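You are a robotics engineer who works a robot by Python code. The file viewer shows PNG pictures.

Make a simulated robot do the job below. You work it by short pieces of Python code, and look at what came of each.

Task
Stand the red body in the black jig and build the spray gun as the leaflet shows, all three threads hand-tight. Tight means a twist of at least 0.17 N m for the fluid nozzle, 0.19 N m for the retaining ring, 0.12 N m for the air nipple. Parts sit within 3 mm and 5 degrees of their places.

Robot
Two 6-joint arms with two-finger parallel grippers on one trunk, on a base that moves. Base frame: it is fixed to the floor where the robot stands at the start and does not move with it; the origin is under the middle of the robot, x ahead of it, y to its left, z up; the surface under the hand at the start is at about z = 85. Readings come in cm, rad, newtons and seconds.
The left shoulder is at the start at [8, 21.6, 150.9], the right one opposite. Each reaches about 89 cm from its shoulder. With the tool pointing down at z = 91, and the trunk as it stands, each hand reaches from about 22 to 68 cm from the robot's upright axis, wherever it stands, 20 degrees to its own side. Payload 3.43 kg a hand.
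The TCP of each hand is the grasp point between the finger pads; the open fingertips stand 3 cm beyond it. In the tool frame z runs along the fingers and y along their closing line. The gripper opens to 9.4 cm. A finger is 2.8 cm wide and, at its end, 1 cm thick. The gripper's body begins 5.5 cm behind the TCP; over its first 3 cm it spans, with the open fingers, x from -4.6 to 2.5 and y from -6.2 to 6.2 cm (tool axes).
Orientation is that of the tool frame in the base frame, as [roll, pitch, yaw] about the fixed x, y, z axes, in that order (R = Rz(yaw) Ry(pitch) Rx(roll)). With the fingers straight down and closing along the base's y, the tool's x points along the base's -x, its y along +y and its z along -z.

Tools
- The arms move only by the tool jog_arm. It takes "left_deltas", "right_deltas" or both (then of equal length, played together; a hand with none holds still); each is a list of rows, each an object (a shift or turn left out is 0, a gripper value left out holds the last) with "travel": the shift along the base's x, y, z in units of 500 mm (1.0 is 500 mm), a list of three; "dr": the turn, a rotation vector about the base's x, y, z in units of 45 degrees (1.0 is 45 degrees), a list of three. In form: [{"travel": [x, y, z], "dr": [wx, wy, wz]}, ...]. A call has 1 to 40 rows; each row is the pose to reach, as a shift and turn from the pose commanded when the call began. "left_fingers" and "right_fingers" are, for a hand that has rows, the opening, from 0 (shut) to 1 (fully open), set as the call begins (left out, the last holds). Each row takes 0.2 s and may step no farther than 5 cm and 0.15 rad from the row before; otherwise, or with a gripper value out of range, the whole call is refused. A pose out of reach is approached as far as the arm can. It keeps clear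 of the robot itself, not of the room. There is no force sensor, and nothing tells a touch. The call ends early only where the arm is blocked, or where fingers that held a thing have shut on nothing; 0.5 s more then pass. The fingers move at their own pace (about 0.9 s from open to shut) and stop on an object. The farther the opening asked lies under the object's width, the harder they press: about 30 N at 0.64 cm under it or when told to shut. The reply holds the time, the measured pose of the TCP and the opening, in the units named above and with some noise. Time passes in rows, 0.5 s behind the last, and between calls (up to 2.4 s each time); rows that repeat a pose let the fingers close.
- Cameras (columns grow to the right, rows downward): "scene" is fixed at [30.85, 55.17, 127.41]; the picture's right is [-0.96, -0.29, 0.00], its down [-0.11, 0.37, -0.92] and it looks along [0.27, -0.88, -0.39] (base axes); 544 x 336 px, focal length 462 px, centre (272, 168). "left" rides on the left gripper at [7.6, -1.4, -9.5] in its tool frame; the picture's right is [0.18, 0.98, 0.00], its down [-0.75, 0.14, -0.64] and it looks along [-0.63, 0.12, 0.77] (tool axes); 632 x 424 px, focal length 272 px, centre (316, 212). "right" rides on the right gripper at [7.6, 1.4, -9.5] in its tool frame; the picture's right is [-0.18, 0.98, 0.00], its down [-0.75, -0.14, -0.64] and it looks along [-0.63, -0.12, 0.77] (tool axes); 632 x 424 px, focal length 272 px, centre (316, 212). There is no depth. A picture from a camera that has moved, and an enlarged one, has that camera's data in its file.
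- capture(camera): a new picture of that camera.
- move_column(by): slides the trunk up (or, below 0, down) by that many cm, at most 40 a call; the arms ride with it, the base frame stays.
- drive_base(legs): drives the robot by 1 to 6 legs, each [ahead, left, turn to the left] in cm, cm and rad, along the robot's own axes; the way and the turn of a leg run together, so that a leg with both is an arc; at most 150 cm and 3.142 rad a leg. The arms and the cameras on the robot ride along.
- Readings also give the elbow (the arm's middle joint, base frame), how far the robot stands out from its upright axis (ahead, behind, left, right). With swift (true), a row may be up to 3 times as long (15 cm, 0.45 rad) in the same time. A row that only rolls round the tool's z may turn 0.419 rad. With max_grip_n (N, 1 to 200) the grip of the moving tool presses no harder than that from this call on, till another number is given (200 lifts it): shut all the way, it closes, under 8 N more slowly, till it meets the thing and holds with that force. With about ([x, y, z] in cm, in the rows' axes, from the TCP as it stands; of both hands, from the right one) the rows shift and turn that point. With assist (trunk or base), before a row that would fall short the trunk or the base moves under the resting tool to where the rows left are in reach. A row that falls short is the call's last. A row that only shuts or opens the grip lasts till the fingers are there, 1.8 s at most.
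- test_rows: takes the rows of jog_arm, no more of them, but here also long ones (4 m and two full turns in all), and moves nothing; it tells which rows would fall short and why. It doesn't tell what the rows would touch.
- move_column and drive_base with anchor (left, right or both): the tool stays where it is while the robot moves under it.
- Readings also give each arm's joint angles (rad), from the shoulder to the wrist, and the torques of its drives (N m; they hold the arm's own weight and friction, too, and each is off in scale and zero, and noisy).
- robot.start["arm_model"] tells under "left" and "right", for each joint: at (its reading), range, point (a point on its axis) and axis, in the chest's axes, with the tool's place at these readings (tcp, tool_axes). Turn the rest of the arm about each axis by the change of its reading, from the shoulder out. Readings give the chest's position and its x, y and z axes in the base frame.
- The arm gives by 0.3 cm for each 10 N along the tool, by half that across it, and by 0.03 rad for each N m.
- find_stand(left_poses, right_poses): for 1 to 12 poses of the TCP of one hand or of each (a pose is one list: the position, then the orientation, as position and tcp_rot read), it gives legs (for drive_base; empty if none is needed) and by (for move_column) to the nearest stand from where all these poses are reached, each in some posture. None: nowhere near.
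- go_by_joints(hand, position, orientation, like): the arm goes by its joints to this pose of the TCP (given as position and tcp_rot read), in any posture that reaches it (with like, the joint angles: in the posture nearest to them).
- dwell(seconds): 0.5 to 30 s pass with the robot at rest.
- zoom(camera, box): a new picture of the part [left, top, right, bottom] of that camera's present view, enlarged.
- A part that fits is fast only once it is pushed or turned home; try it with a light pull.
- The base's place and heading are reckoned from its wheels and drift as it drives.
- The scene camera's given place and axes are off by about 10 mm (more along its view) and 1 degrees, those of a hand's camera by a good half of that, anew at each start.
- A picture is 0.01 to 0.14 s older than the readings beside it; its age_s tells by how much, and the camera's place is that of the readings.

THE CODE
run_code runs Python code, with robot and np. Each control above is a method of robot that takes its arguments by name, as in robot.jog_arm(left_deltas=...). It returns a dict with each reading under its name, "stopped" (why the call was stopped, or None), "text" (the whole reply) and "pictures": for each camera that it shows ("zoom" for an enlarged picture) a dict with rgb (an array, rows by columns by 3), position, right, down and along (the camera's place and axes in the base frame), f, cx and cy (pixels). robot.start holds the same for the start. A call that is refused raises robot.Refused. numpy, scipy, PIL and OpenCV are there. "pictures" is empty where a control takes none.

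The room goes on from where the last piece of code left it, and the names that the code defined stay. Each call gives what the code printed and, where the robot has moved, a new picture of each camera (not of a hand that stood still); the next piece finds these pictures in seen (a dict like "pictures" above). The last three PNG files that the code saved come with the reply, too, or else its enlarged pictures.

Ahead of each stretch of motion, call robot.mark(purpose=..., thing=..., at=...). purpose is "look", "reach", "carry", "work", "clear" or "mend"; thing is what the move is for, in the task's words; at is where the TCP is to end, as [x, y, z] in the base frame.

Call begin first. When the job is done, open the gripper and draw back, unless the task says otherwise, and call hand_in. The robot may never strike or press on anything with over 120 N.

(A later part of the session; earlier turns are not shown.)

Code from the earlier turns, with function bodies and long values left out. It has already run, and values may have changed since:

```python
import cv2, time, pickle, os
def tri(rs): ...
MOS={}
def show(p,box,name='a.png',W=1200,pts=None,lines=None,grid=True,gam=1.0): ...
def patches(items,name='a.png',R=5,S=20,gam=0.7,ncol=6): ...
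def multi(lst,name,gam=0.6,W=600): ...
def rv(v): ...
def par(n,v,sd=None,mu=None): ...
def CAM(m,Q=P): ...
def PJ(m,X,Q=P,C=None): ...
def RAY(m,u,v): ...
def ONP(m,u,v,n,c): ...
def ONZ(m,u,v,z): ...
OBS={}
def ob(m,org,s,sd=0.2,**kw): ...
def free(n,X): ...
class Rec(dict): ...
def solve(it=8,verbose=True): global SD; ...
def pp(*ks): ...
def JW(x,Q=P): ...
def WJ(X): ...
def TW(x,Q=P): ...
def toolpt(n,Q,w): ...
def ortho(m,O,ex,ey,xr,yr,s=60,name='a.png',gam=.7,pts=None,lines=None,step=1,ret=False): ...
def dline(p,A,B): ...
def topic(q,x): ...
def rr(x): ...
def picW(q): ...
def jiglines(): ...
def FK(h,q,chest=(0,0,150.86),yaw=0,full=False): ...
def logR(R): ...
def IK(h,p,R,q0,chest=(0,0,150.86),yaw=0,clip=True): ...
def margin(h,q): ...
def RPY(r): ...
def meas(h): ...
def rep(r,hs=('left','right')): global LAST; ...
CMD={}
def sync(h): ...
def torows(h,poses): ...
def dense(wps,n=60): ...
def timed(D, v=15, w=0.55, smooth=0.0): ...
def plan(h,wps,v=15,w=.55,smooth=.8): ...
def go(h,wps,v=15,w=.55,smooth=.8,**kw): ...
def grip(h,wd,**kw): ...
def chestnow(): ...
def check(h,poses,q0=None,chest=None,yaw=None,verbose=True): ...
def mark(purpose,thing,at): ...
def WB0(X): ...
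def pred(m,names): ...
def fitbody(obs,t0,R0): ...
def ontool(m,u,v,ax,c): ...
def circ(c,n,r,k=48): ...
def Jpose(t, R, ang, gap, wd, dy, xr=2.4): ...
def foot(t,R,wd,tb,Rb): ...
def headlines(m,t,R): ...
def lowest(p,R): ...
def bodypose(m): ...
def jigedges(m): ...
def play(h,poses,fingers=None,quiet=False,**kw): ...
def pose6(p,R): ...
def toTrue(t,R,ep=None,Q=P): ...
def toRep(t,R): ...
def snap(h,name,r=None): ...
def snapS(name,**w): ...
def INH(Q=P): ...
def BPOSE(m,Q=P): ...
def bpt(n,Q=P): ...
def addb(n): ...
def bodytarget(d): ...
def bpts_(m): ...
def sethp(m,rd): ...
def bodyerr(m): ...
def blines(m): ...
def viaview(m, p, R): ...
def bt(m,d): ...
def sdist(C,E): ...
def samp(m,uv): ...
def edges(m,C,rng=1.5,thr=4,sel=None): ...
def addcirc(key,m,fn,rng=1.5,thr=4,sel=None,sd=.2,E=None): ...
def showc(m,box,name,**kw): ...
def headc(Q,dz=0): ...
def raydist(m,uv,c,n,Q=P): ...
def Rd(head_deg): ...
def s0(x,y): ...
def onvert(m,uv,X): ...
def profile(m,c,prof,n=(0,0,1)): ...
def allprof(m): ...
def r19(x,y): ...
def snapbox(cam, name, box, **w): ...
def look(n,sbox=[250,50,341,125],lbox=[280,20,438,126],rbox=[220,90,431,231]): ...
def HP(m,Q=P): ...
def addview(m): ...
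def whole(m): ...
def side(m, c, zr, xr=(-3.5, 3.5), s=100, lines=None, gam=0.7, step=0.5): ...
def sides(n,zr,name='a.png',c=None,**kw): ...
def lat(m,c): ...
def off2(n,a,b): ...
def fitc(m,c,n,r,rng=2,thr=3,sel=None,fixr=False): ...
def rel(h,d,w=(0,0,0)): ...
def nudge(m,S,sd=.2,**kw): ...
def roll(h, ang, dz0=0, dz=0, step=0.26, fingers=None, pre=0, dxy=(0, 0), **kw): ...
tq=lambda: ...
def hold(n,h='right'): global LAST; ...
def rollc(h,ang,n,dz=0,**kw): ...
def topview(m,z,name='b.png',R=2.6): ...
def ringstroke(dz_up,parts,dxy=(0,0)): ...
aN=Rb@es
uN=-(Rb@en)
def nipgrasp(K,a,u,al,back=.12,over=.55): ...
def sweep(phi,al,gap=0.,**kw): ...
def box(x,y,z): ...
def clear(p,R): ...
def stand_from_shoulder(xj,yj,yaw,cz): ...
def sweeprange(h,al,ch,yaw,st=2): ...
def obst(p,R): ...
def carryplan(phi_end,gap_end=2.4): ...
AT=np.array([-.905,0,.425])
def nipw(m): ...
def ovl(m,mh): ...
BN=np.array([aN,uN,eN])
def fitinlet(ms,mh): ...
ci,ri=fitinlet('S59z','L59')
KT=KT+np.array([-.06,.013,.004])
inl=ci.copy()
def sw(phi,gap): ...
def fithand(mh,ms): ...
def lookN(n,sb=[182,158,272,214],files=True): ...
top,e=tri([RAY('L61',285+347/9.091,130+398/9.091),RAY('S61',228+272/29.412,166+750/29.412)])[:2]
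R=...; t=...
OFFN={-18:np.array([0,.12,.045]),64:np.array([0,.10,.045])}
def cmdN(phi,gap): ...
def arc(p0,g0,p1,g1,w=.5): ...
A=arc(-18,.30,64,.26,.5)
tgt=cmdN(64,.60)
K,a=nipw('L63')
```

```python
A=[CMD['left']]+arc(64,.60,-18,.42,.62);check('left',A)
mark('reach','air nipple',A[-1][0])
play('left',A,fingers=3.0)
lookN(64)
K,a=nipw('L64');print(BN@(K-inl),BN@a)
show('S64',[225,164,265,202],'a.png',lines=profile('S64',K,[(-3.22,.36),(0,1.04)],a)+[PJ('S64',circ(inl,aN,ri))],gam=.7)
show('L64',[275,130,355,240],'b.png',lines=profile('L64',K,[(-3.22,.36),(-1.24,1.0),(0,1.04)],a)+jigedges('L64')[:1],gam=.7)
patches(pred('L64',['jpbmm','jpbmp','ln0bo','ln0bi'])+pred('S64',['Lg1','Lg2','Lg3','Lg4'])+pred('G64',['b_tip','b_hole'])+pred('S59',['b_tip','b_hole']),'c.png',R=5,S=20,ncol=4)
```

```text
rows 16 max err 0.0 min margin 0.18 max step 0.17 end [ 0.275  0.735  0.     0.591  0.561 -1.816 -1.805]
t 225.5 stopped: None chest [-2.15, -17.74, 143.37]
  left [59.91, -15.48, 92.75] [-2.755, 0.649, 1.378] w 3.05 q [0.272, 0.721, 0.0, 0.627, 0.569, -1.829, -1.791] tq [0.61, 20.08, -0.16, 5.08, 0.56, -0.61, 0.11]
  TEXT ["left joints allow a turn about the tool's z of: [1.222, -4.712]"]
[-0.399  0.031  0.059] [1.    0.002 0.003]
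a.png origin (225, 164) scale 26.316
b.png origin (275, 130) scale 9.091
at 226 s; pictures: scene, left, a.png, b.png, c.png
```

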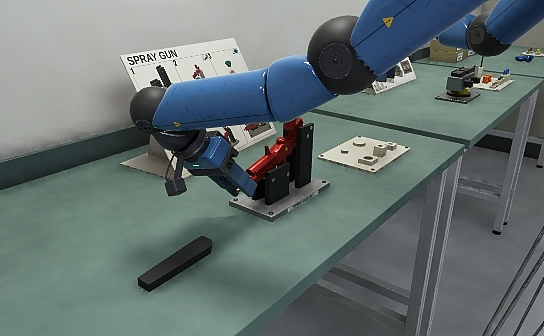

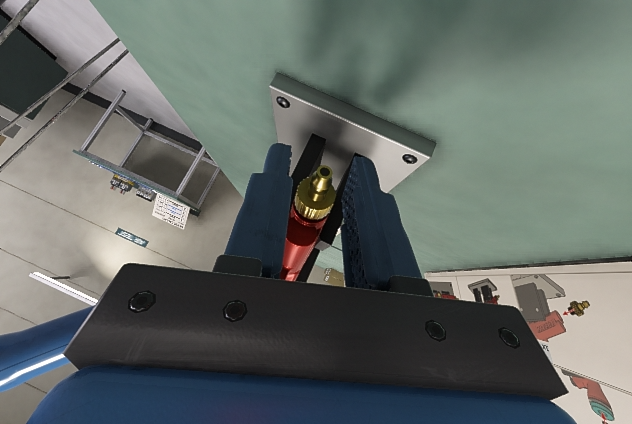

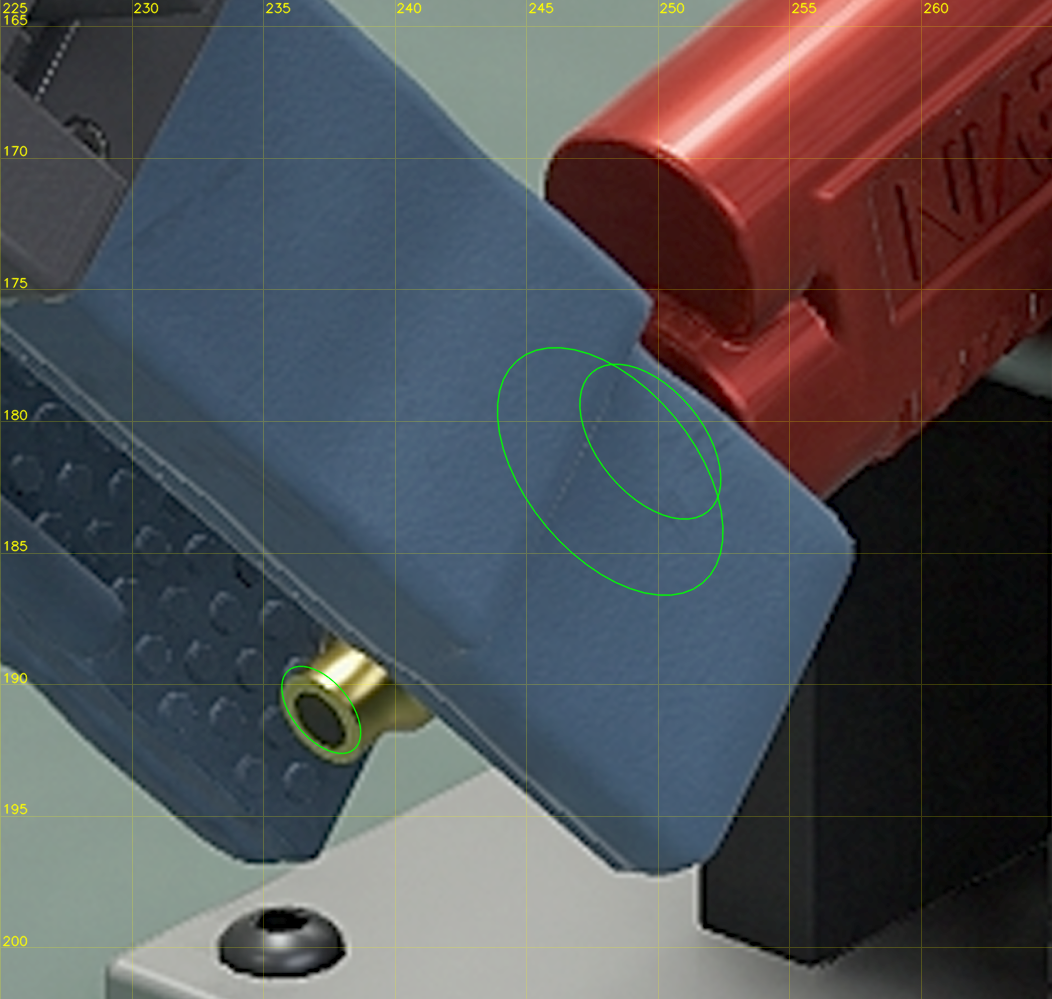

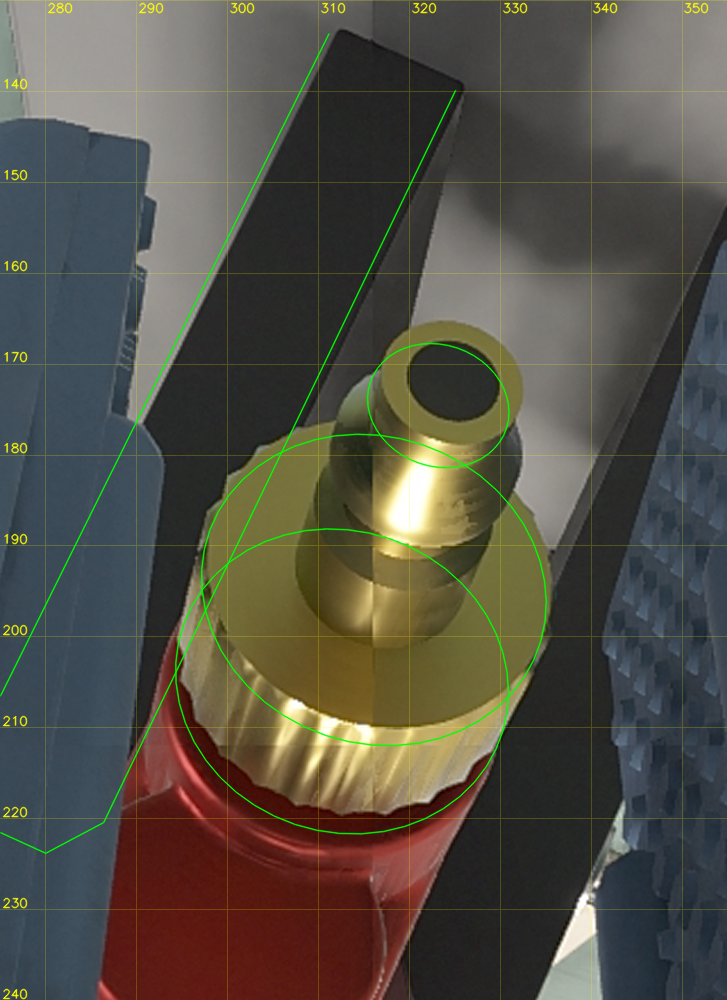

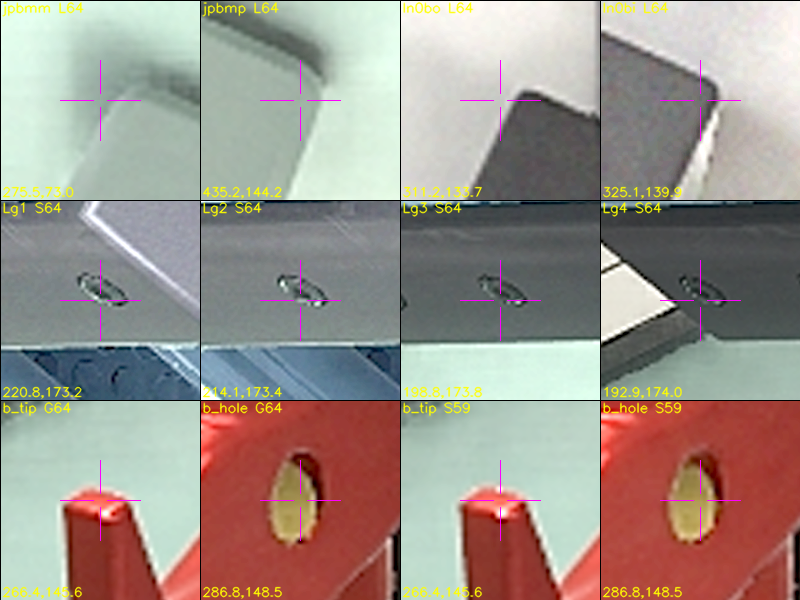

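```python
OFFN={-18:np.array([0,.21,.06]),64:np.array([0,.15,.045])};RO=[.09]
def cmdN(phi,gap):
    s=np.clip((phi+18)/82,0,1);o=OFFN[-18]*(1-s)+OFFN[64]*s
    p,R=sw(phi,gap);return toRep(p+o@BN-RO[0]*(rv(aN*np.deg2rad(phi))@uN),R)
def crop(m,box,S=8):
    p=MOS[m];k=p['k'];ox,oy=p.get('off',(0,0));l,t,r,b=box
    M=np.array([[S/k,0,(0.5/k+ox-l)*S-0.5],[0,S/k,(0.5/k+oy-t)*S-0.5]])
    return cv2.warpAffine(p['img'],M,(int((r-l)*S),int((b-t)*S)),flags=cv2.INTER_CUBIC)
def tmatch(m0,box,m,rng=5,S=8):
    T=np.sqrt(crop(m0,box,S).astype(np.float32));I=np.sqrt(crop(m,np.array(box)+[-rng,-rng,rng,rng],S).astype(np.float32))
    c=cv2.matchTemplate(I,T,cv2.TM_CCOEFF_NORMED);_,v,_,xy=cv2.minMaxLoc(c);return np.array(xy)/S-rng,round(v,2)
LB=[240,150,396,254];GB=[225,120,315,200]
def quick(n):
    snapbox('left','l%s'%n,LB);snapbox('scene','g%s'%n,GB)
    d,v=tmatch('L64',[318.5,166.3,331.5,177.5],'l%s'%n,8);d=d+[1.9,-2.6]
    b,vb=tmatch('S59',[262,143,272,153],'g%s'%n);b2,_=tmatch('S59',[283,144,290,153],'g%s'%n)
    print('   ',n,'nipple px off',d.round(2),v,'body',b,b2,vb);return d,b,b2
NS=1;PE=66
def gapat(n): return .46-.15*(82+(n-1)*(PE+18))/360
def stroke(w=.6):
    global NS
    g0=max(gapat(NS),.04);NS+=1;g1=max(gapat(NS),.04)
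    A=[CMD['left']]+arc(-18,g0,PE,g1-.02,w)
    mark('work','air nipple',A[-1][0]);play('left',A,fingers=0)
    d,b,b2=quick('e%d'%NS);assert abs(b).max()<1.1 and abs(b2).max()<1.1 and 1.85<LAST['left_grip_width']<2.1
def back():
    g=max(gapat(NS),.04);RO[0]=0
    A=[CMD['left']]+arc(PE,g,-18,g,.7)
    mark('reach','air nipple',A[-1][0]);play('left',A,fingers=3.0)
    d,b,b2=quick('b%d'%NS);assert abs(b).max()<1.1 and abs(b2).max()<1.1 and abs(d).max()<3.5
for i in range(3): stroke();back()
multi([('L64',[285,160,345,240]),('lb4',[285,160,345,240])],'a.png')
multi([('L63',[285,160,345,260]),('le4',[285,160,345,260])],'b.png')
```

```text
t 229.5 stopped: None chest [-2.16, -17.73, 143.38]
  left [57.96, -15.0, 91.97] [1.857, 0.393, 0.779] w 1.97 q [0.393, -0.04, 0.0, 1.417, 1.388, -0.904, -2.777] tq [1.03, 10.16, -0.31, 5.98, 0.92, 0.26, -0.07]
  TEXT ["left joints allow a turn about the tool's z of: [0.175, -5.76]"]
    e2 nipple px off [ 0.02 -2.72] 0.93 body [0.125 0.   ] [0. 0.] 0.98
t 233.3 stopped: None chest [-2.13, -17.74, 143.37]
  left [59.93, -15.56, 92.76] [-2.758, 0.65, 1.373] w 2.98 q [0.272, 0.723, 0.0, 0.623, 0.569, -1.824, -1.794] tq [0.91, 19.99, -0.25, 4.84, 0.69, -0.65, 0.1]
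  TEXT ["left joints allow a turn about the tool's z of: [1.222, -4.712]"]
    b2 nipple px off [ 0.9  -0.98] 0.99 body [0.125 0.   ] [0. 0.] 0.98
t 237.2 stopped: None chest [-2.17, -17.75, 143.38]
  left [58.02, -15.1, 91.85] [1.856, 0.395, 0.775] w 1.96 q [0.393, -0.037, 0.0, 1.412, 1.388, -0.909, -2.777] tq [1.15, 10.62, -0.26, 6.77, 0.91, 0.15, 0.03]
  TEXT ["left joints allow a turn about the tool's z of: [0.175, -5.76]"]
    e3 nipple px off [-0.23 -0.73] 0.94 body [0.125 0.   ] [0. 0.] 0.98
t 241.0 stopped: None chest [-2.16, -17.73, 143.37]
  left [59.82, -15.61, 92.6] [-2.757, 0.653, 1.373] w 2.96 q [0.272, 0.724, 0.0, 0.618, 0.571, -1.824, -1.796] tq [0.43, 20.34, -0.22, 4.94, 0.74, -0.63, 0.1]
  TEXT ["left joints allow a turn about the tool's z of: [1.222, -4.712]"]
    b3 nipple px off [1.15 0.02] 0.99 body [0.125 0.   ] [0. 0.] 0.98
t 244.9 stopped: None chest [-2.2, -17.8, 143.37]
  left [57.99, -15.31, 91.77] [1.857, 0.396, 0.775] w 1.98 q [0.391, -0.037, 0.0, 1.41, 1.389, -0.906, -2.777] tq [2.15, 10.53, -0.17, 6.51, 1.01, 0.87, -0.01]
  TEXT ["left joints allow a turn about the tool's z of: [0.175, -5.76]"]
    e4 nipple px off [ 0.02 -0.85] 0.93 body [0.125 0.   ] [0. 0.] 0.98
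t 248.5 stopped: None chest [-2.13, -17.75, 143.37]
  left [59.8, -15.55, 92.62] [-2.754, 0.654, 1.37] w 2.95 q [0.271, 0.728, 0.0, 0.609, 0.567, -1.822, -1.799] tq [1.02, 20.3, -0.16, 4.95, 0.59, -0.67, 0.1]
  TEXT ["left joints allow a turn about the tool's z of: [1.222, -4.712]"]
    b4 nipple px off [0.77 1.02] 0.99 body [0.125 0.   ] [0. 0.] 0.98
t.png origin (285, 160) scale 10.0
t.png origin (285, 160) scale 10.0
t.png origin (285, 160) scale 10.0
t.png origin (285, 160) scale 10.0
at 249 s; pictures: scene, a.png, b.png
```

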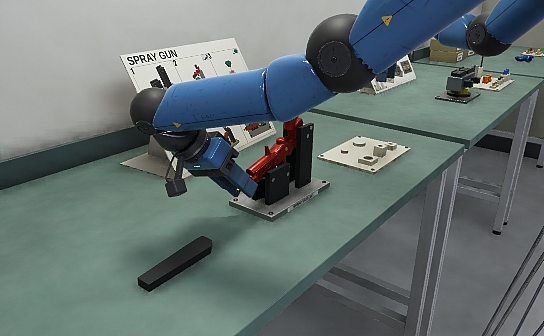

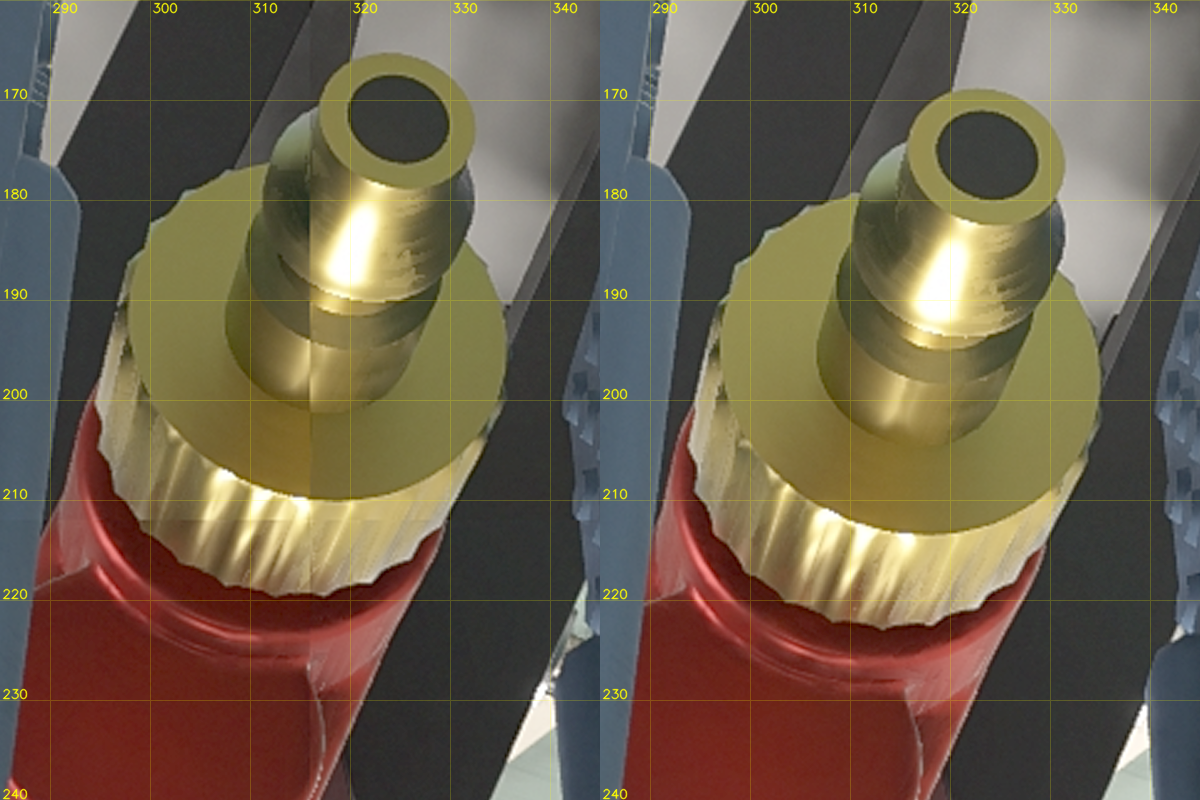

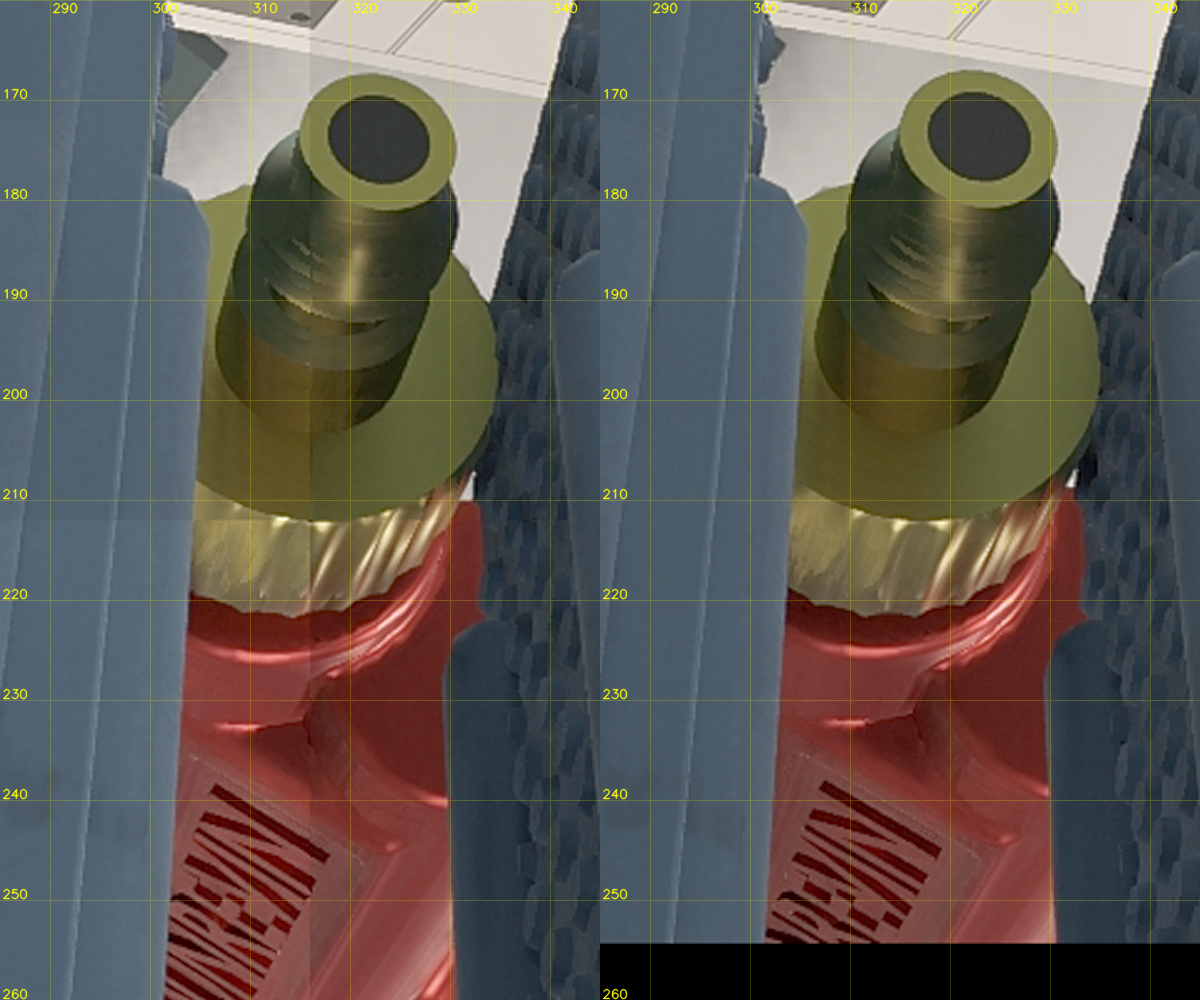

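```python
for m in ('G64','gb2','gb3','gb4'):
    print(m,tmatch('G64',[235.3,189.8,239.2,193.3],m,3,16))
lookN(65)
K,a=nipw('L65');print(BN@(K-inl),BN@a)
def autohand(n,ref=64):
    mh,ms='L%s'%n,'S%s'%n
    for (m0,m,sd,r) in(('L%s'%ref,mh,.3,4),('S%s'%ref,ms,.15,1.8)):
        for q in [q for q in OBS if q[0]==m0]:
            u=OBS[q][0];d,v=tmatch(m0,[u[0]-r,u[1]-r,u[0]+r,u[1]+r],m,7 if m[0]=='L' else 3,10)
            if v>.6: OBS[(m,q[1])]=(u+d,sd)
    fithand(mh,ms);t,R=HP(mh);c,Rc=toTrue(*MOS[mh]['cmd']);print('  actual-cmd',BN@(t+R@KT-c-Rc@KT),BN@logR(R@Rc.T))
    d1,_=tmatch('L64',[318.5,166.3,331.5,177.5],mh,8);d2,_=tmatch('S64',[235.3,189.8,239.2,193.3],ms,3,16)
    top,e=tri([RAY(mh,324.85+d1[0],171.9+d1[1]),RAY(ms,237.17+d2[0],191.33+d2[1])])[:2];print('  top',BN@(top-inl)+[3.22,0,0],e)
nudge('L64',20,sd=.3,ln0bo=(18,-12),ln0bi=(22,-16),jpbmp=(25,-20),jpbmm=(28,-12))
nudge('S64',20,sd=.15,Lg1=(3,-11),Lg2=(2,-10),Lg3=(2,-10),Lg4=(2,-9))
fithand('L64','S64');autohand(64);autohand(65)
print(gapat(1),gapat(4))
```

```text
G64 (array([0., 0.]), 1.0)
gb2 (array([ 0.125, -0.062]), 0.89)
gb3 (array([ 0.25 , -0.188]), 0.94)
gb4 (array([ 0.375, -0.312]), 0.91)
[-0.28   0.118 -0.001] [ 1.    -0.002 -0.004]
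L64 h [-0.038  0.027  0.1    0.    -0.    -0.   ] rms 0.38 shoulder [-0.387 -0.068  0.012] axis [1.    0.002 0.003]
L64 h [-0.038  0.027  0.1    0.    -0.    -0.   ] rms 0.38 shoulder [-0.387 -0.068  0.012] axis [1.    0.002 0.003]
  actual-cmd [ 0.033 -0.188 -0.033] [ 0.004 -0.004 -0.   ]
  top [-0.45   0.055  0.019] [0.005388983313557732, 0.005388983313569734]
L65 h [-0.008  0.062  0.028  0.001 -0.001  0.   ] rms 1.3 shoulder [-0.329  0.08  -0.03 ] axis [ 1.    -0.001 -0.004]
  actual-cmd [-0.008 -0.13  -0.09 ] [ 0.002  0.003 -0.003]
  top [-0.341  0.049  0.019] [0.010450145811794919, 0.010450145811777315]
0.42583333333333334 0.32083333333333336
at 249 s; pictures: 1366_zoom.png, 1367_zoom.png, 1368_zoom.png
```

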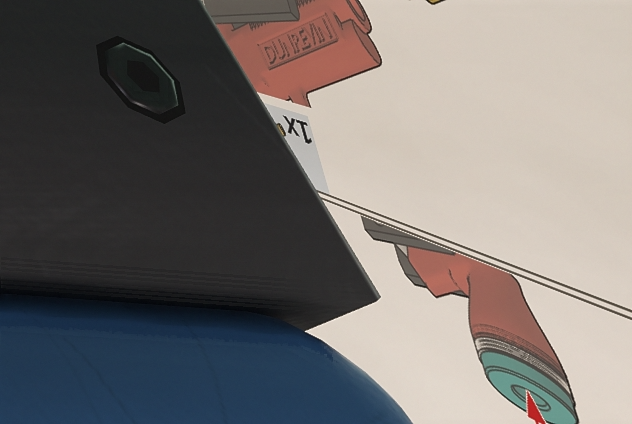

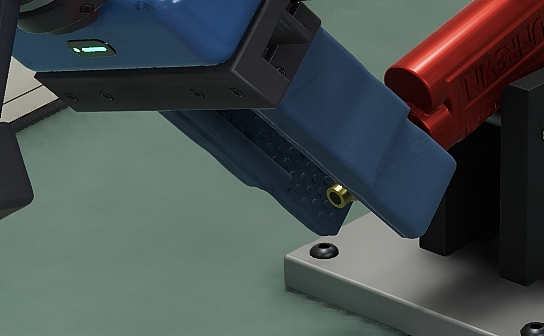

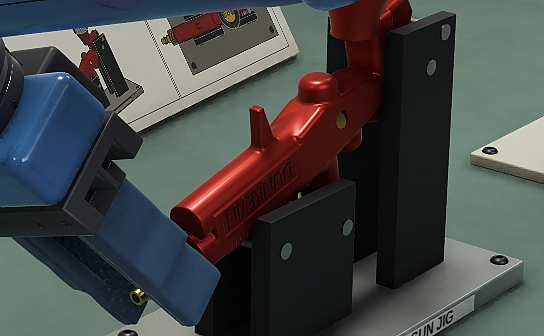

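```python
def stroke(w=.62):
    global NS
    g0=max(gapat(NS),.04);NS+=1;g1=max(gapat(NS),.04)
    A=[CMD['left']]+arc(-18,g0,PE,g1-.06,w)
    mark('work','air nipple',A[-1][0]);play('left',A,fingers=0)
    d,b,b2=quick('e%d'%NS);assert abs(b).max()<1.1 and abs(b2).max()<1.1 and 1.85<LAST['left_grip_width']<2.1
def adv(m): d,v=tmatch('G64',[235.3,189.8,239.2,193.3],m,3,24);print('    gap by scene',m,round(.45-np.linalg.norm(d)/4.5,3),d.round(2),v)
OFFN[-18]=np.array([0,.19,.08])
for i in range(4): stroke();back();adv('gb%d'%NS)
multi([('L64',[285,160,345,240]),('lb%d'%NS,[285,160,345,240])],'a.png')
```

```text
t 252.5 stopped: None chest [-2.12, -17.7, 143.37]
  left [58.05, -15.16, 91.8] [1.855, 0.394, 0.781] w 1.96 q [0.387, -0.04, 0.0, 1.415, 1.389, -0.897, -2.777] tq [0.02, 9.56, -0.32, 6.85, 0.97, -0.65, -0.04]
  TEXT ["left joints allow a turn about the tool's z of: [0.175, -5.76]"]
    e5 nipple px off [-0.35  1.02] 0.94 body [0.25 0.  ] [0.125 0.125] 0.98
t 256.0 stopped: None chest [-2.17, -17.73, 143.37]
  left [59.91, -15.66, 92.7] [-2.758, 0.652, 1.369] w 2.96 q [0.271, 0.731, 0.0, 0.606, 0.565, -1.822, -1.801] tq [1.0, 20.28, -0.28, 5.23, 0.58, -0.52, 0.07]
  TEXT ["left joints allow a turn about the tool's z of: [1.222, -4.712]"]
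    b5 nipple px off [-1.35 -2.1 ] 0.99 body [0.25 0.  ] [0.125 0.   ] 0.98
    gap by scene gb5 0.254 [ 0.83 -0.29] 0.93
t 260.3 stopped: None chest [-2.16, -17.71, 143.37]
  left [57.94, -15.02, 91.88] [1.855, 0.397, 0.78] w 1.93 q [0.391, -0.042, 0.0, 1.419, 1.388, -0.902, -2.773] tq [0.13, 11.63, -0.23, 7.46, 1.17, -0.24, -0.12]
  TEXT ["left joints allow a turn about the tool's z of: [0.175, -5.76]"]
    e6 nipple px off [ 0.02 -1.48] 0.94 body [0.125 0.   ] [0. 0.] 0.98
t 264.0 stopped: None chest [-2.15, -17.73, 143.37]
  left [59.75, -15.61, 92.84] [-2.758, 0.65, 1.374] w 3.03 q [0.269, 0.723, 0.0, 0.623, 0.569, -1.826, -1.791] tq [0.36, 20.72, -0.28, 4.33, 0.69, -0.54, 0.07]
  TEXT ["left joints allow a turn about the tool's z of: [1.222, -4.712]"]
    b6 nipple px off [ 0.27 -1.6 ] 0.99 body [0.125 0.   ] [0. 0.] 0.98
    gap by scene gb6 0.265 [ 0.67 -0.5 ] 0.97
t 267.9 stopped: None chest [-2.18, -17.42, 143.44]
  left [58.07, -15.22, 91.8] [1.853, 0.398, 0.776] w 1.96 q [0.387, -0.038, 0.0, 1.412, 1.396, -0.902, -2.78] tq [0.66, 11.07, -0.21, 6.35, 1.0, 0.17, 0.03]
  TEXT ["left joints allow a turn about the tool's z of: [0.175, -5.76]"]
    e7 nipple px off [ 0.27 -2.35] 0.94 body [0.125 0.   ] [0. 0.] 0.98
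t 271.4 stopped: None chest [-2.09, -17.56, 143.26]
  left [59.95, -15.75, 92.82] [-2.757, 0.649, 1.371] w 2.93 q [0.267, 0.726, 0.0, 0.62, 0.567, -1.824, -1.791] tq [0.75, 19.66, -0.23, 4.99, 0.55, -0.58, 0.1]
  TEXT ["left joints allow a turn about the tool's z of: [1.222, -4.712]"]
    b7 nipple px off [-0.85 -3.98] 0.99 body [0.125 0.   ] [0. 0.] 0.98
Traceback (most recent call last):
  File "code104", line 9, in <module>
    for i in range(4): stroke();back();adv('gb%d'%NS)
                                ~~~~^^
  File "code102", line 30, in back
    d,b,b2=quick('b%d'%NS);assert abs(b).max()<1.1 and abs(b2).max()<1.1 and abs(d).max()<3.5
                                  ^^^^^^^^^^^^^^^^^^^^^^^^^^^^^^^^^^^^^^^^^^^^^^^^^^^^^^^^^^^
AssertionError
at 271 s; pictures: scene, 1388_zoom.png, 1391_zoom.png, 1392_zoom.png
```

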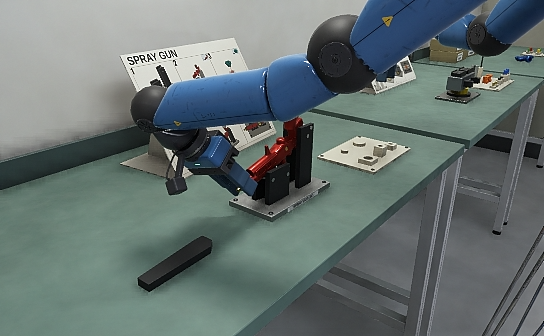

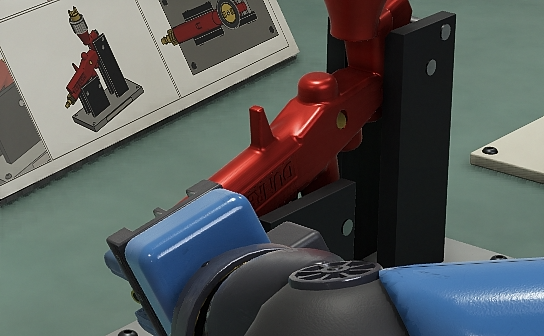

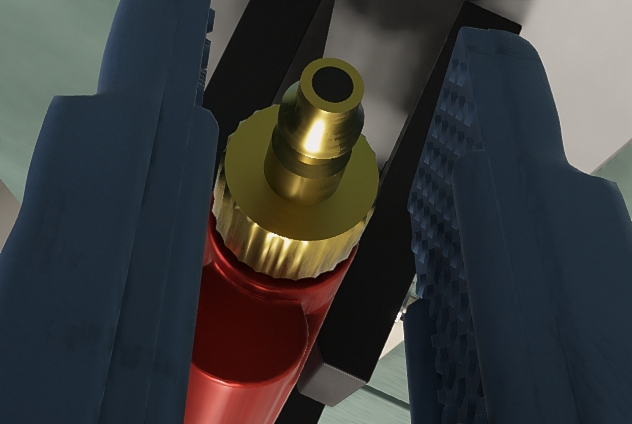

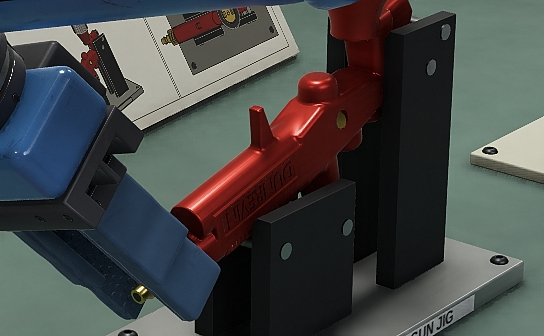

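```python
adv('gb7')
def back():
    g=max(gapat(NS),.04);RO[0]=0
    A=[CMD['left']]+arc(PE,g,-18,g,.7)
    mark('reach','air nipple',A[-1][0]);play('left',A,fingers=3.0)
    d,b,b2=quick('b%d'%NS);RO[0]=-d[1]/19*.6;adv('gb%d'%NS)
    assert abs(b).max()<1.1 and abs(b2).max()<1.1 and abs(d).max()<5
OFFN[-18]=np.array([0,.25,.06]);RO[0]=.14
for i in range(4): stroke();back()
multi([('L64',[285,160,345,240]),('lb%d'%NS,[285,160,345,240])],'a.png')
```

```text
gap by scene gb7 0.24 [ 0.71 -0.62] 0.96
t 275.5 stopped: None chest [-2.06, -17.53, 143.26]
  left [57.87, -15.17, 91.84] [1.857, 0.397, 0.779] w 1.92 q [0.387, -0.044, 0.0, 1.421, 1.389, -0.901, -2.772] tq [0.48, 9.8, -0.15, 6.8, 1.01, -0.63, -0.15]
  TEXT ["left joints allow a turn about the tool's z of: [0.175, -5.76]"]
    e8 nipple px off [ 0.02 -1.1 ] 0.94 body [0.25 0.  ] [0.125 0.125] 0.98
t 279.3 stopped: None chest [-2.12, -17.55, 143.26]
  left [59.79, -15.8, 92.64] [-2.758, 0.647, 1.371] w 3.02 q [0.267, 0.721, 0.0, 0.625, 0.567, -1.824, -1.791] tq [0.75, 21.07, -0.21, 4.79, 0.57, -0.51, 0.03]
  TEXT ["left joints allow a turn about the tool's z of: [1.222, -4.712]"]
    b8 nipple px off [-0.73 -1.1 ] 0.98 body [0.375 0.125] [0.125 0.125] 0.98
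    gap by scene gb8 0.139 [ 1.29 -0.54] 0.91
t 284.2 stopped: None chest [-2.04, -17.52, 143.26]
  left [57.99, -15.32, 91.99] [1.856, 0.392, 0.775] w 1.96 q [0.384, -0.042, 0.0, 1.421, 1.386, -0.901, -2.775] tq [-0.03, 9.57, -0.28, 7.36, 1.31, -0.27, 0.07]
  TEXT ["left joints allow a turn about the tool's z of: [0.175, -5.76]"]
    e9 nipple px off [-0.23  0.4 ] 0.93 body [ 0.25 -0.25] [ 0.125 -0.125] 0.99
t 288.5 stopped: None chest [-2.1, -17.55, 143.26]
  left [59.8, -15.98, 92.55] [-2.758, 0.651, 1.372] w 2.94 q [0.265, 0.73, 0.0, 0.604, 0.571, -1.815, -1.796] tq [1.11, 20.25, -0.17, 4.91, 0.59, -0.55, 0.07]
  TEXT ["left joints allow a turn about the tool's z of: [1.222, -4.712]"]
    b9 nipple px off [-4.72 -1.1 ] 0.97 body [0.375 0.125] [0.125 0.   ] 0.98
    gap by scene gb9 0.102 [ 1.42 -0.67] 0.91
t 292.8 stopped: None chest [-2.1, -17.61, 143.27]
  left [57.94, -15.46, 92.01] [1.853, 0.395, 0.777] w 1.92 q [0.382, -0.04, 0.0, 1.417, 1.393, -0.897, -2.777] tq [2.46, 10.7, -0.18, 6.45, 0.87, 0.79, -0.15]
  TEXT ["left joints allow a turn about the tool's z of: [0.175, -5.76]"]
    e10 nipple px off [ 0.65 -0.85] 0.93 body [ 0.125 -0.25 ] [ 0.125 -0.125] 0.98
t 296.8 stopped: None chest [-2.1, -17.56, 143.26]
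  left [59.81, -15.96, 92.67] [-2.759, 0.647, 1.374] w 3.05 q [0.265, 0.717, 0.0, 0.634, 0.569, -1.826, -1.785] tq [1.22, 20.66, -0.15, 4.61, 0.59, -0.51, 0.03]
  TEXT ["left joints allow a turn about the tool's z of: [1.222, -4.712]"]
    b10 nipple px off [0.52 0.4 ] 0.98 body [0.125 0.   ] [0. 0.] 0.98
    gap by scene gb10 0.128 [ 1.12 -0.92] 0.92
t 301.2 stopped: None chest [-2.07, -17.55, 143.26]
  left [57.98, -15.4, 91.87] [1.857, 0.394, 0.778] w 1.97 q [0.382, -0.04, 0.0, 1.421, 1.384, -0.895, -2.768] tq [-0.17, 9.84, -0.24, 7.44, 1.3, -0.32, 0.04]
  TEXT ["left joints allow a turn about the tool's z of: [0.175, -5.76]"]
    e11 nipple px off [-0.1   0.65] 0.94 body [ 0.125 -0.125] [0. 0.] 0.98
t 305.4 stopped: None chest [-2.09, -17.56, 143.26]
  left [59.87, -15.99, 92.59] [-2.756, 0.649, 1.374] w 2.94 q [0.265, 0.726, 0.0, 0.611, 0.571, -1.817, -1.792] tq [0.9, 20.49, -0.24, 5.15, 0.62, -0.54, 0.07]
  TEXT ["left joints allow a turn about the tool's z of: [1.222, -4.712]"]
    b11 nipple px off [-2.72  1.15] 0.98 body [0.25  0.125] [0.125 0.125] 0.98
    gap by scene gb11 0.078 [ 1.38 -0.96] 0.91
t.png origin (285, 160) scale 10.0
t.png origin (285, 160) scale 10.0
at 305 s; pictures: scene, a.png
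```

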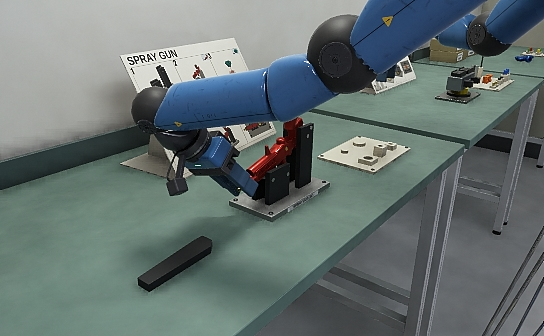

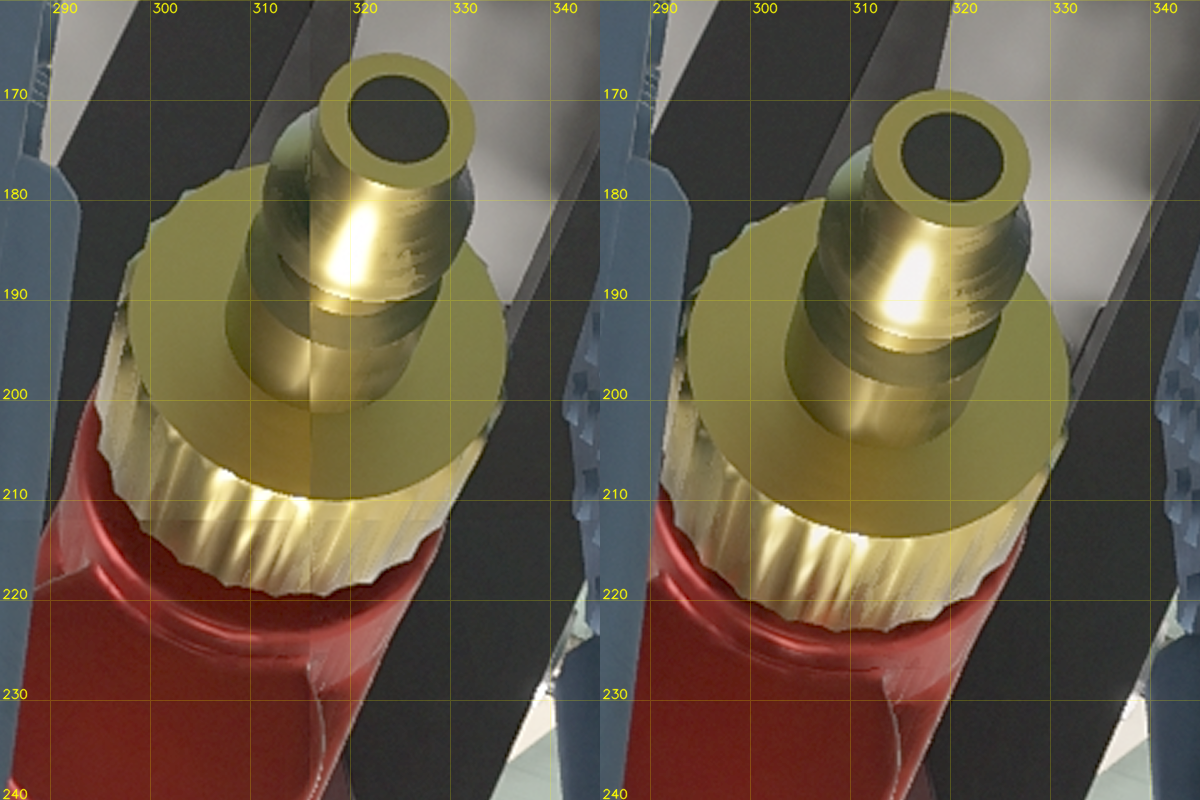

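```python
KB=[262,162,367,232]
def stroke2(w=.55,end=None):
    global NS
    g0=max(gapat(NS),.04);NS+=1;g1=max(gapat(NS),.04)
    mark('work','air nipple',cmdN(PE,g1)[0]);grip('left',0);snapbox('left','k%da'%NS,KB);quick('c%d'%NS)
    play('left',arc(-18,g0,end or PE,g1-.03,w));snapbox('left','k%db'%NS,KB);quick('e%d'%NS)
    multi([('k%da'%NS,[298,198,338,232]),('k%db'%NS,[298,198,338,232])],'a.png')
stroke2()
```

```text
t 306.2 stopped: None chest [-2.18, -17.5, 143.34]
  left [59.71, -15.9, 92.68] [-2.754, 0.649, 1.374] w 1.96 q [0.265, 0.724, 0.0, 0.614, 0.569, -1.82, -1.791] tq [0.94, 22.01, -0.16, 5.57, 0.77, -0.14, 0.08]
  TEXT ["left joints allow a turn about the tool's z of: [1.222, -4.712]"]
    c12 nipple px off [0.77 1.4 ] 0.97 body [0.125 0.   ] [0. 0.] 0.98
t 310.1 stopped: None chest [-2.05, -17.48, 143.41]
  left [58.05, -15.48, 91.89] [1.856, 0.397, 0.777] w 1.94 q [0.38, -0.038, 0.0, 1.415, 1.389, -0.895, -2.772] tq [0.94, 11.15, -0.11, 7.44, 0.95, -0.09, -0.19]
  TEXT ["left joints allow a turn about the tool's z of: [0.175, -5.76]"]
    e12 nipple px off [0.02 1.15] 0.93 body [0.125 0.   ] [0. 0.] 0.98
t.png origin (298, 198) scale 15.0
t.png origin (298, 198) scale 15.0
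at 310 s; pictures: scene, left, a.png
```

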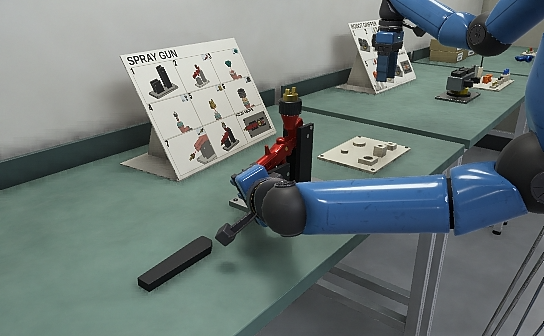

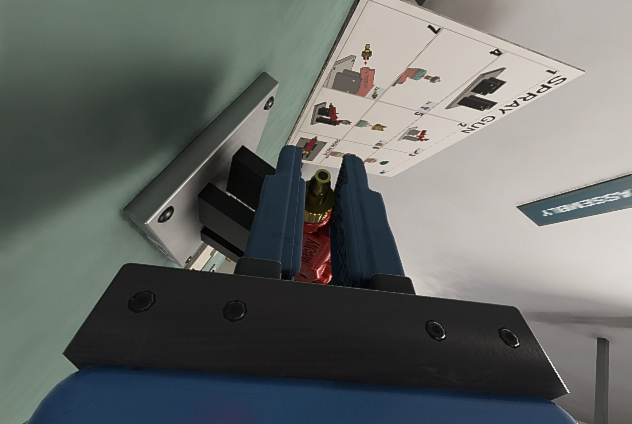

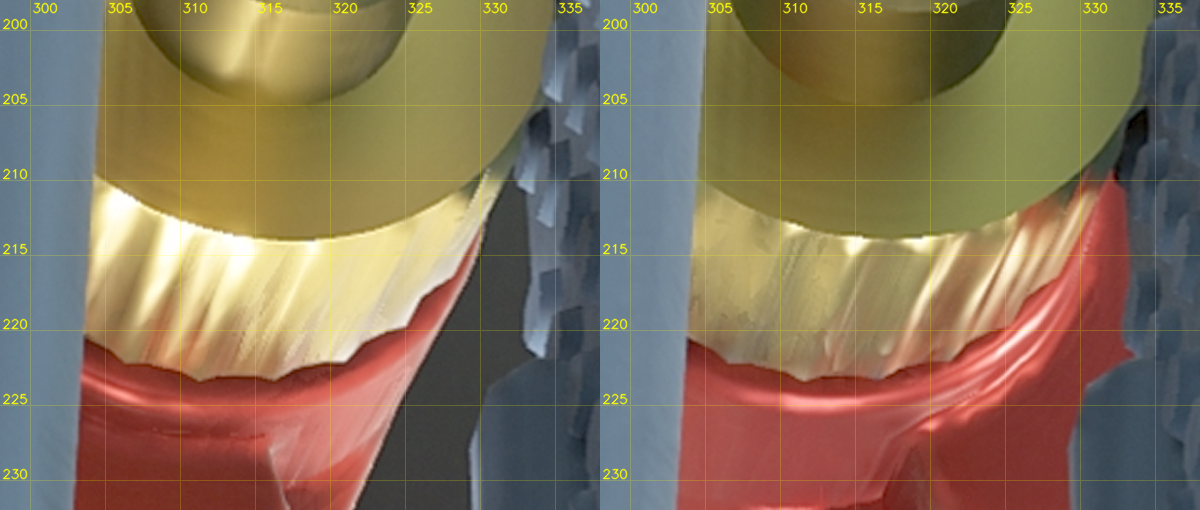

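```python
back();stroke2(.5)
```

```text
t 314.2 stopped: None chest [-2.05, -17.5, 143.41]
  left [59.68, -15.87, 92.78] [-2.755, 0.653, 1.373] w 3.05 q [0.265, 0.721, 0.0, 0.621, 0.572, -1.824, -1.789] tq [0.89, 20.75, -0.31, 4.79, 0.63, -0.52, 0.05]
  TEXT ["left joints allow a turn about the tool's z of: [1.222, -4.712]"]
    b12 nipple px off [-0.35  0.27] 0.98 body [0.25  0.125] [0.125 0.   ] 0.98
    gap by scene gb12 0.048 [ 1.42 -1.12] 0.9
t 315.0 stopped: None chest [-2.09, -17.48, 143.41]
  left [59.65, -15.85, 92.75] [-2.754, 0.653, 1.373] w 1.98 q [0.265, 0.724, 0.0, 0.614, 0.571, -1.822, -1.792] tq [0.76, 21.03, -0.19, 5.52, 0.74, -0.15, 0.1]
  TEXT ["left joints allow a turn about the tool's z of: [1.222, -4.712]"]
    c13 nipple px off [0.65 1.27] 0.98 body [0.125 0.   ] [0. 0.] 0.98
t 318.9 stopped: None chest [-2.05, -17.5, 143.41]
  left [57.95, -15.47, 91.94] [1.857, 0.392, 0.78] w 1.98 q [0.382, -0.042, 0.0, 1.419, 1.388, -0.894, -2.775] tq [0.82, 10.12, -0.21, 6.72, 1.14, 0.05, -0.04]
  TEXT ["left joints allow a turn about the tool's z of: [0.175, -5.76]"]
    e13 nipple px off [-0.85  1.52] 0.93 body [0.5   0.125] [-0.125  0.125] 0.96
t.png origin (298, 198) scale 15.0
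t.png origin (298, 198) scale 15.0
at 319 s; pictures: scene, a.png
```

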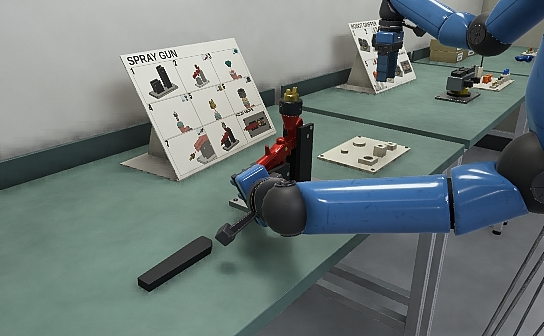

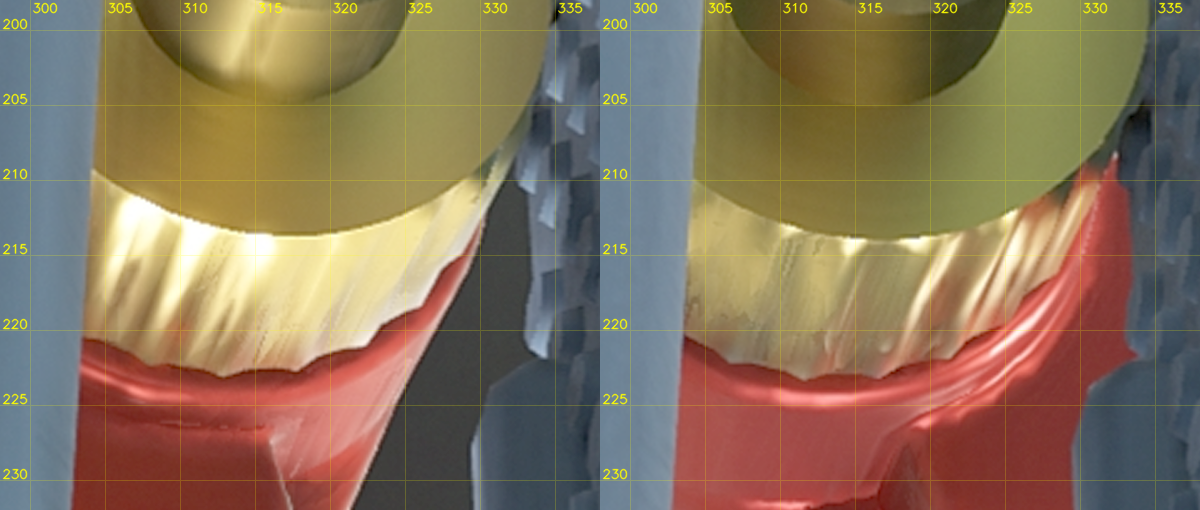

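```python
snapbox('left','k13w',[262,185,367,255])
mark('work','air nipple',cmdN(69.5,.01)[0])
play('left',arc(PE,.01,69.5,.01,.15));snapbox('left','k13c',[262,185,367,255]);quick('f13')
multi([('k13w',[298,205,338,252]),('k13c',[298,205,338,252])],'a.png')
print('teeth',tmatch('k13w',[307,218,322,223.6],'k13c',2.4,16),'body',tmatch('k13w',[308,226,322,245],'k13c',4,16))
```

```text
t 320.6 stopped: None chest [-2.06, -17.49, 143.41]
  left [57.96, -15.39, 91.85] [1.805, 0.369, 0.766] w 1.97 q [0.382, -0.044, 0.0, 1.388, 1.473, -0.88, -2.878] tq [0.83, 9.97, -0.31, 6.61, 1.24, -0.16, -0.11]
  TEXT ["left joints allow a turn about the tool's z of: [0.0, -5.76]"]
    f13 nipple px off [-0.85  1.78] 0.93 body [0.5   0.125] [0.    0.125] 0.96
t.png origin (298, 205) scale 15.0
t.png origin (298, 205) scale 15.0
teeth (array([ 0.85 , -0.025]), 0.89) body (array([ 1.438, -0.312]), 0.87)
at 321 s; pictures: scene, left, a.png
```

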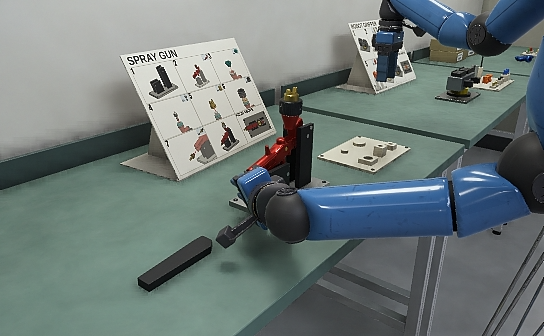

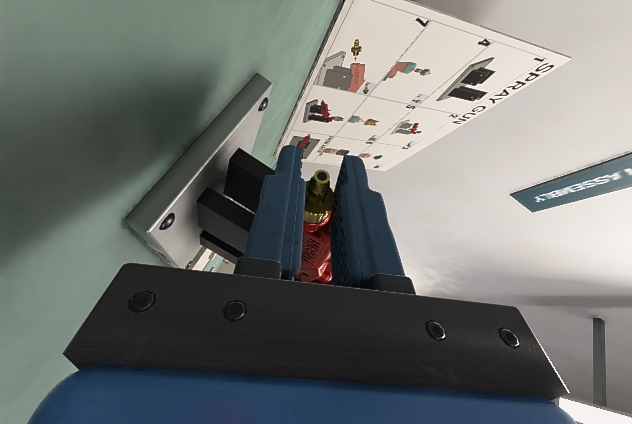

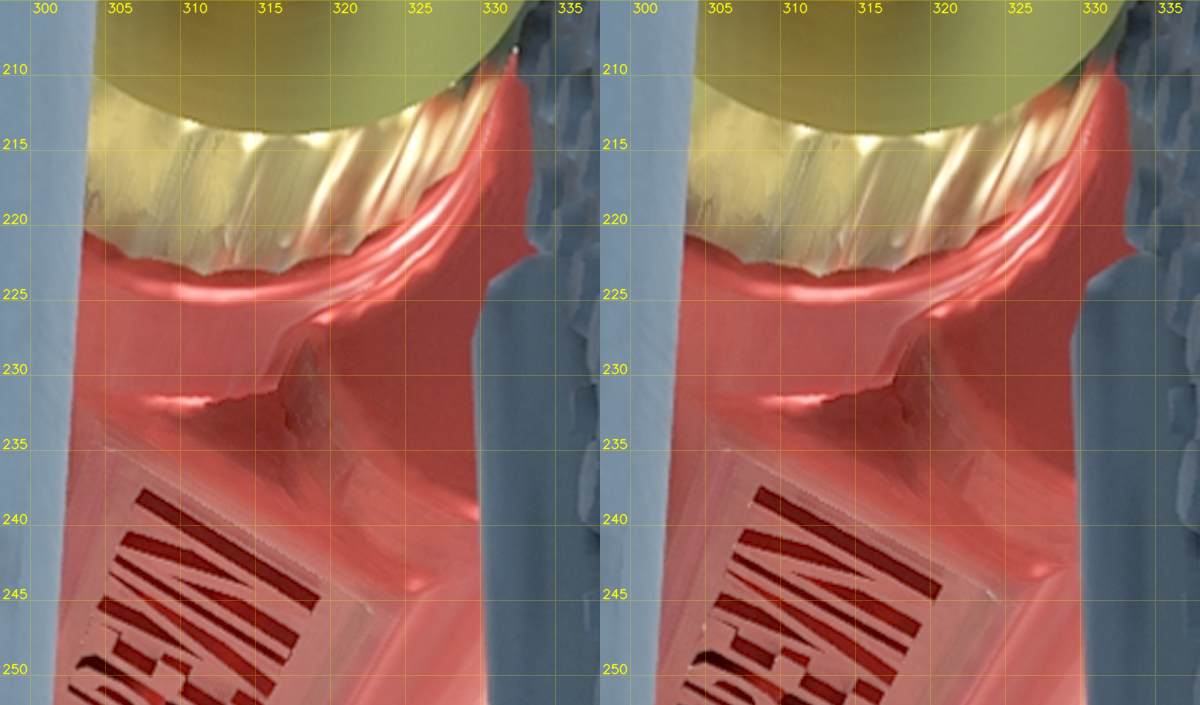

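```python
r=robot.capture(camera='left');print([k for k in r.keys()])
def avgtq(n=60):
    T=[]
    for i in range(n):
        r=robot.zoom(camera='left',box=[300,200,330,220])
        if 'left_joint torques' not in r: return None
        T.append(r['left_joint torques'])
    return np.array(T)
T1=avgtq(3);print(T1)
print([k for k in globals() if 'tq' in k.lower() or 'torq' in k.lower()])
```

```text
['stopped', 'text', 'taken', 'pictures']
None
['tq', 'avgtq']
at 321 s; pictures: 1461_zoom.png
```

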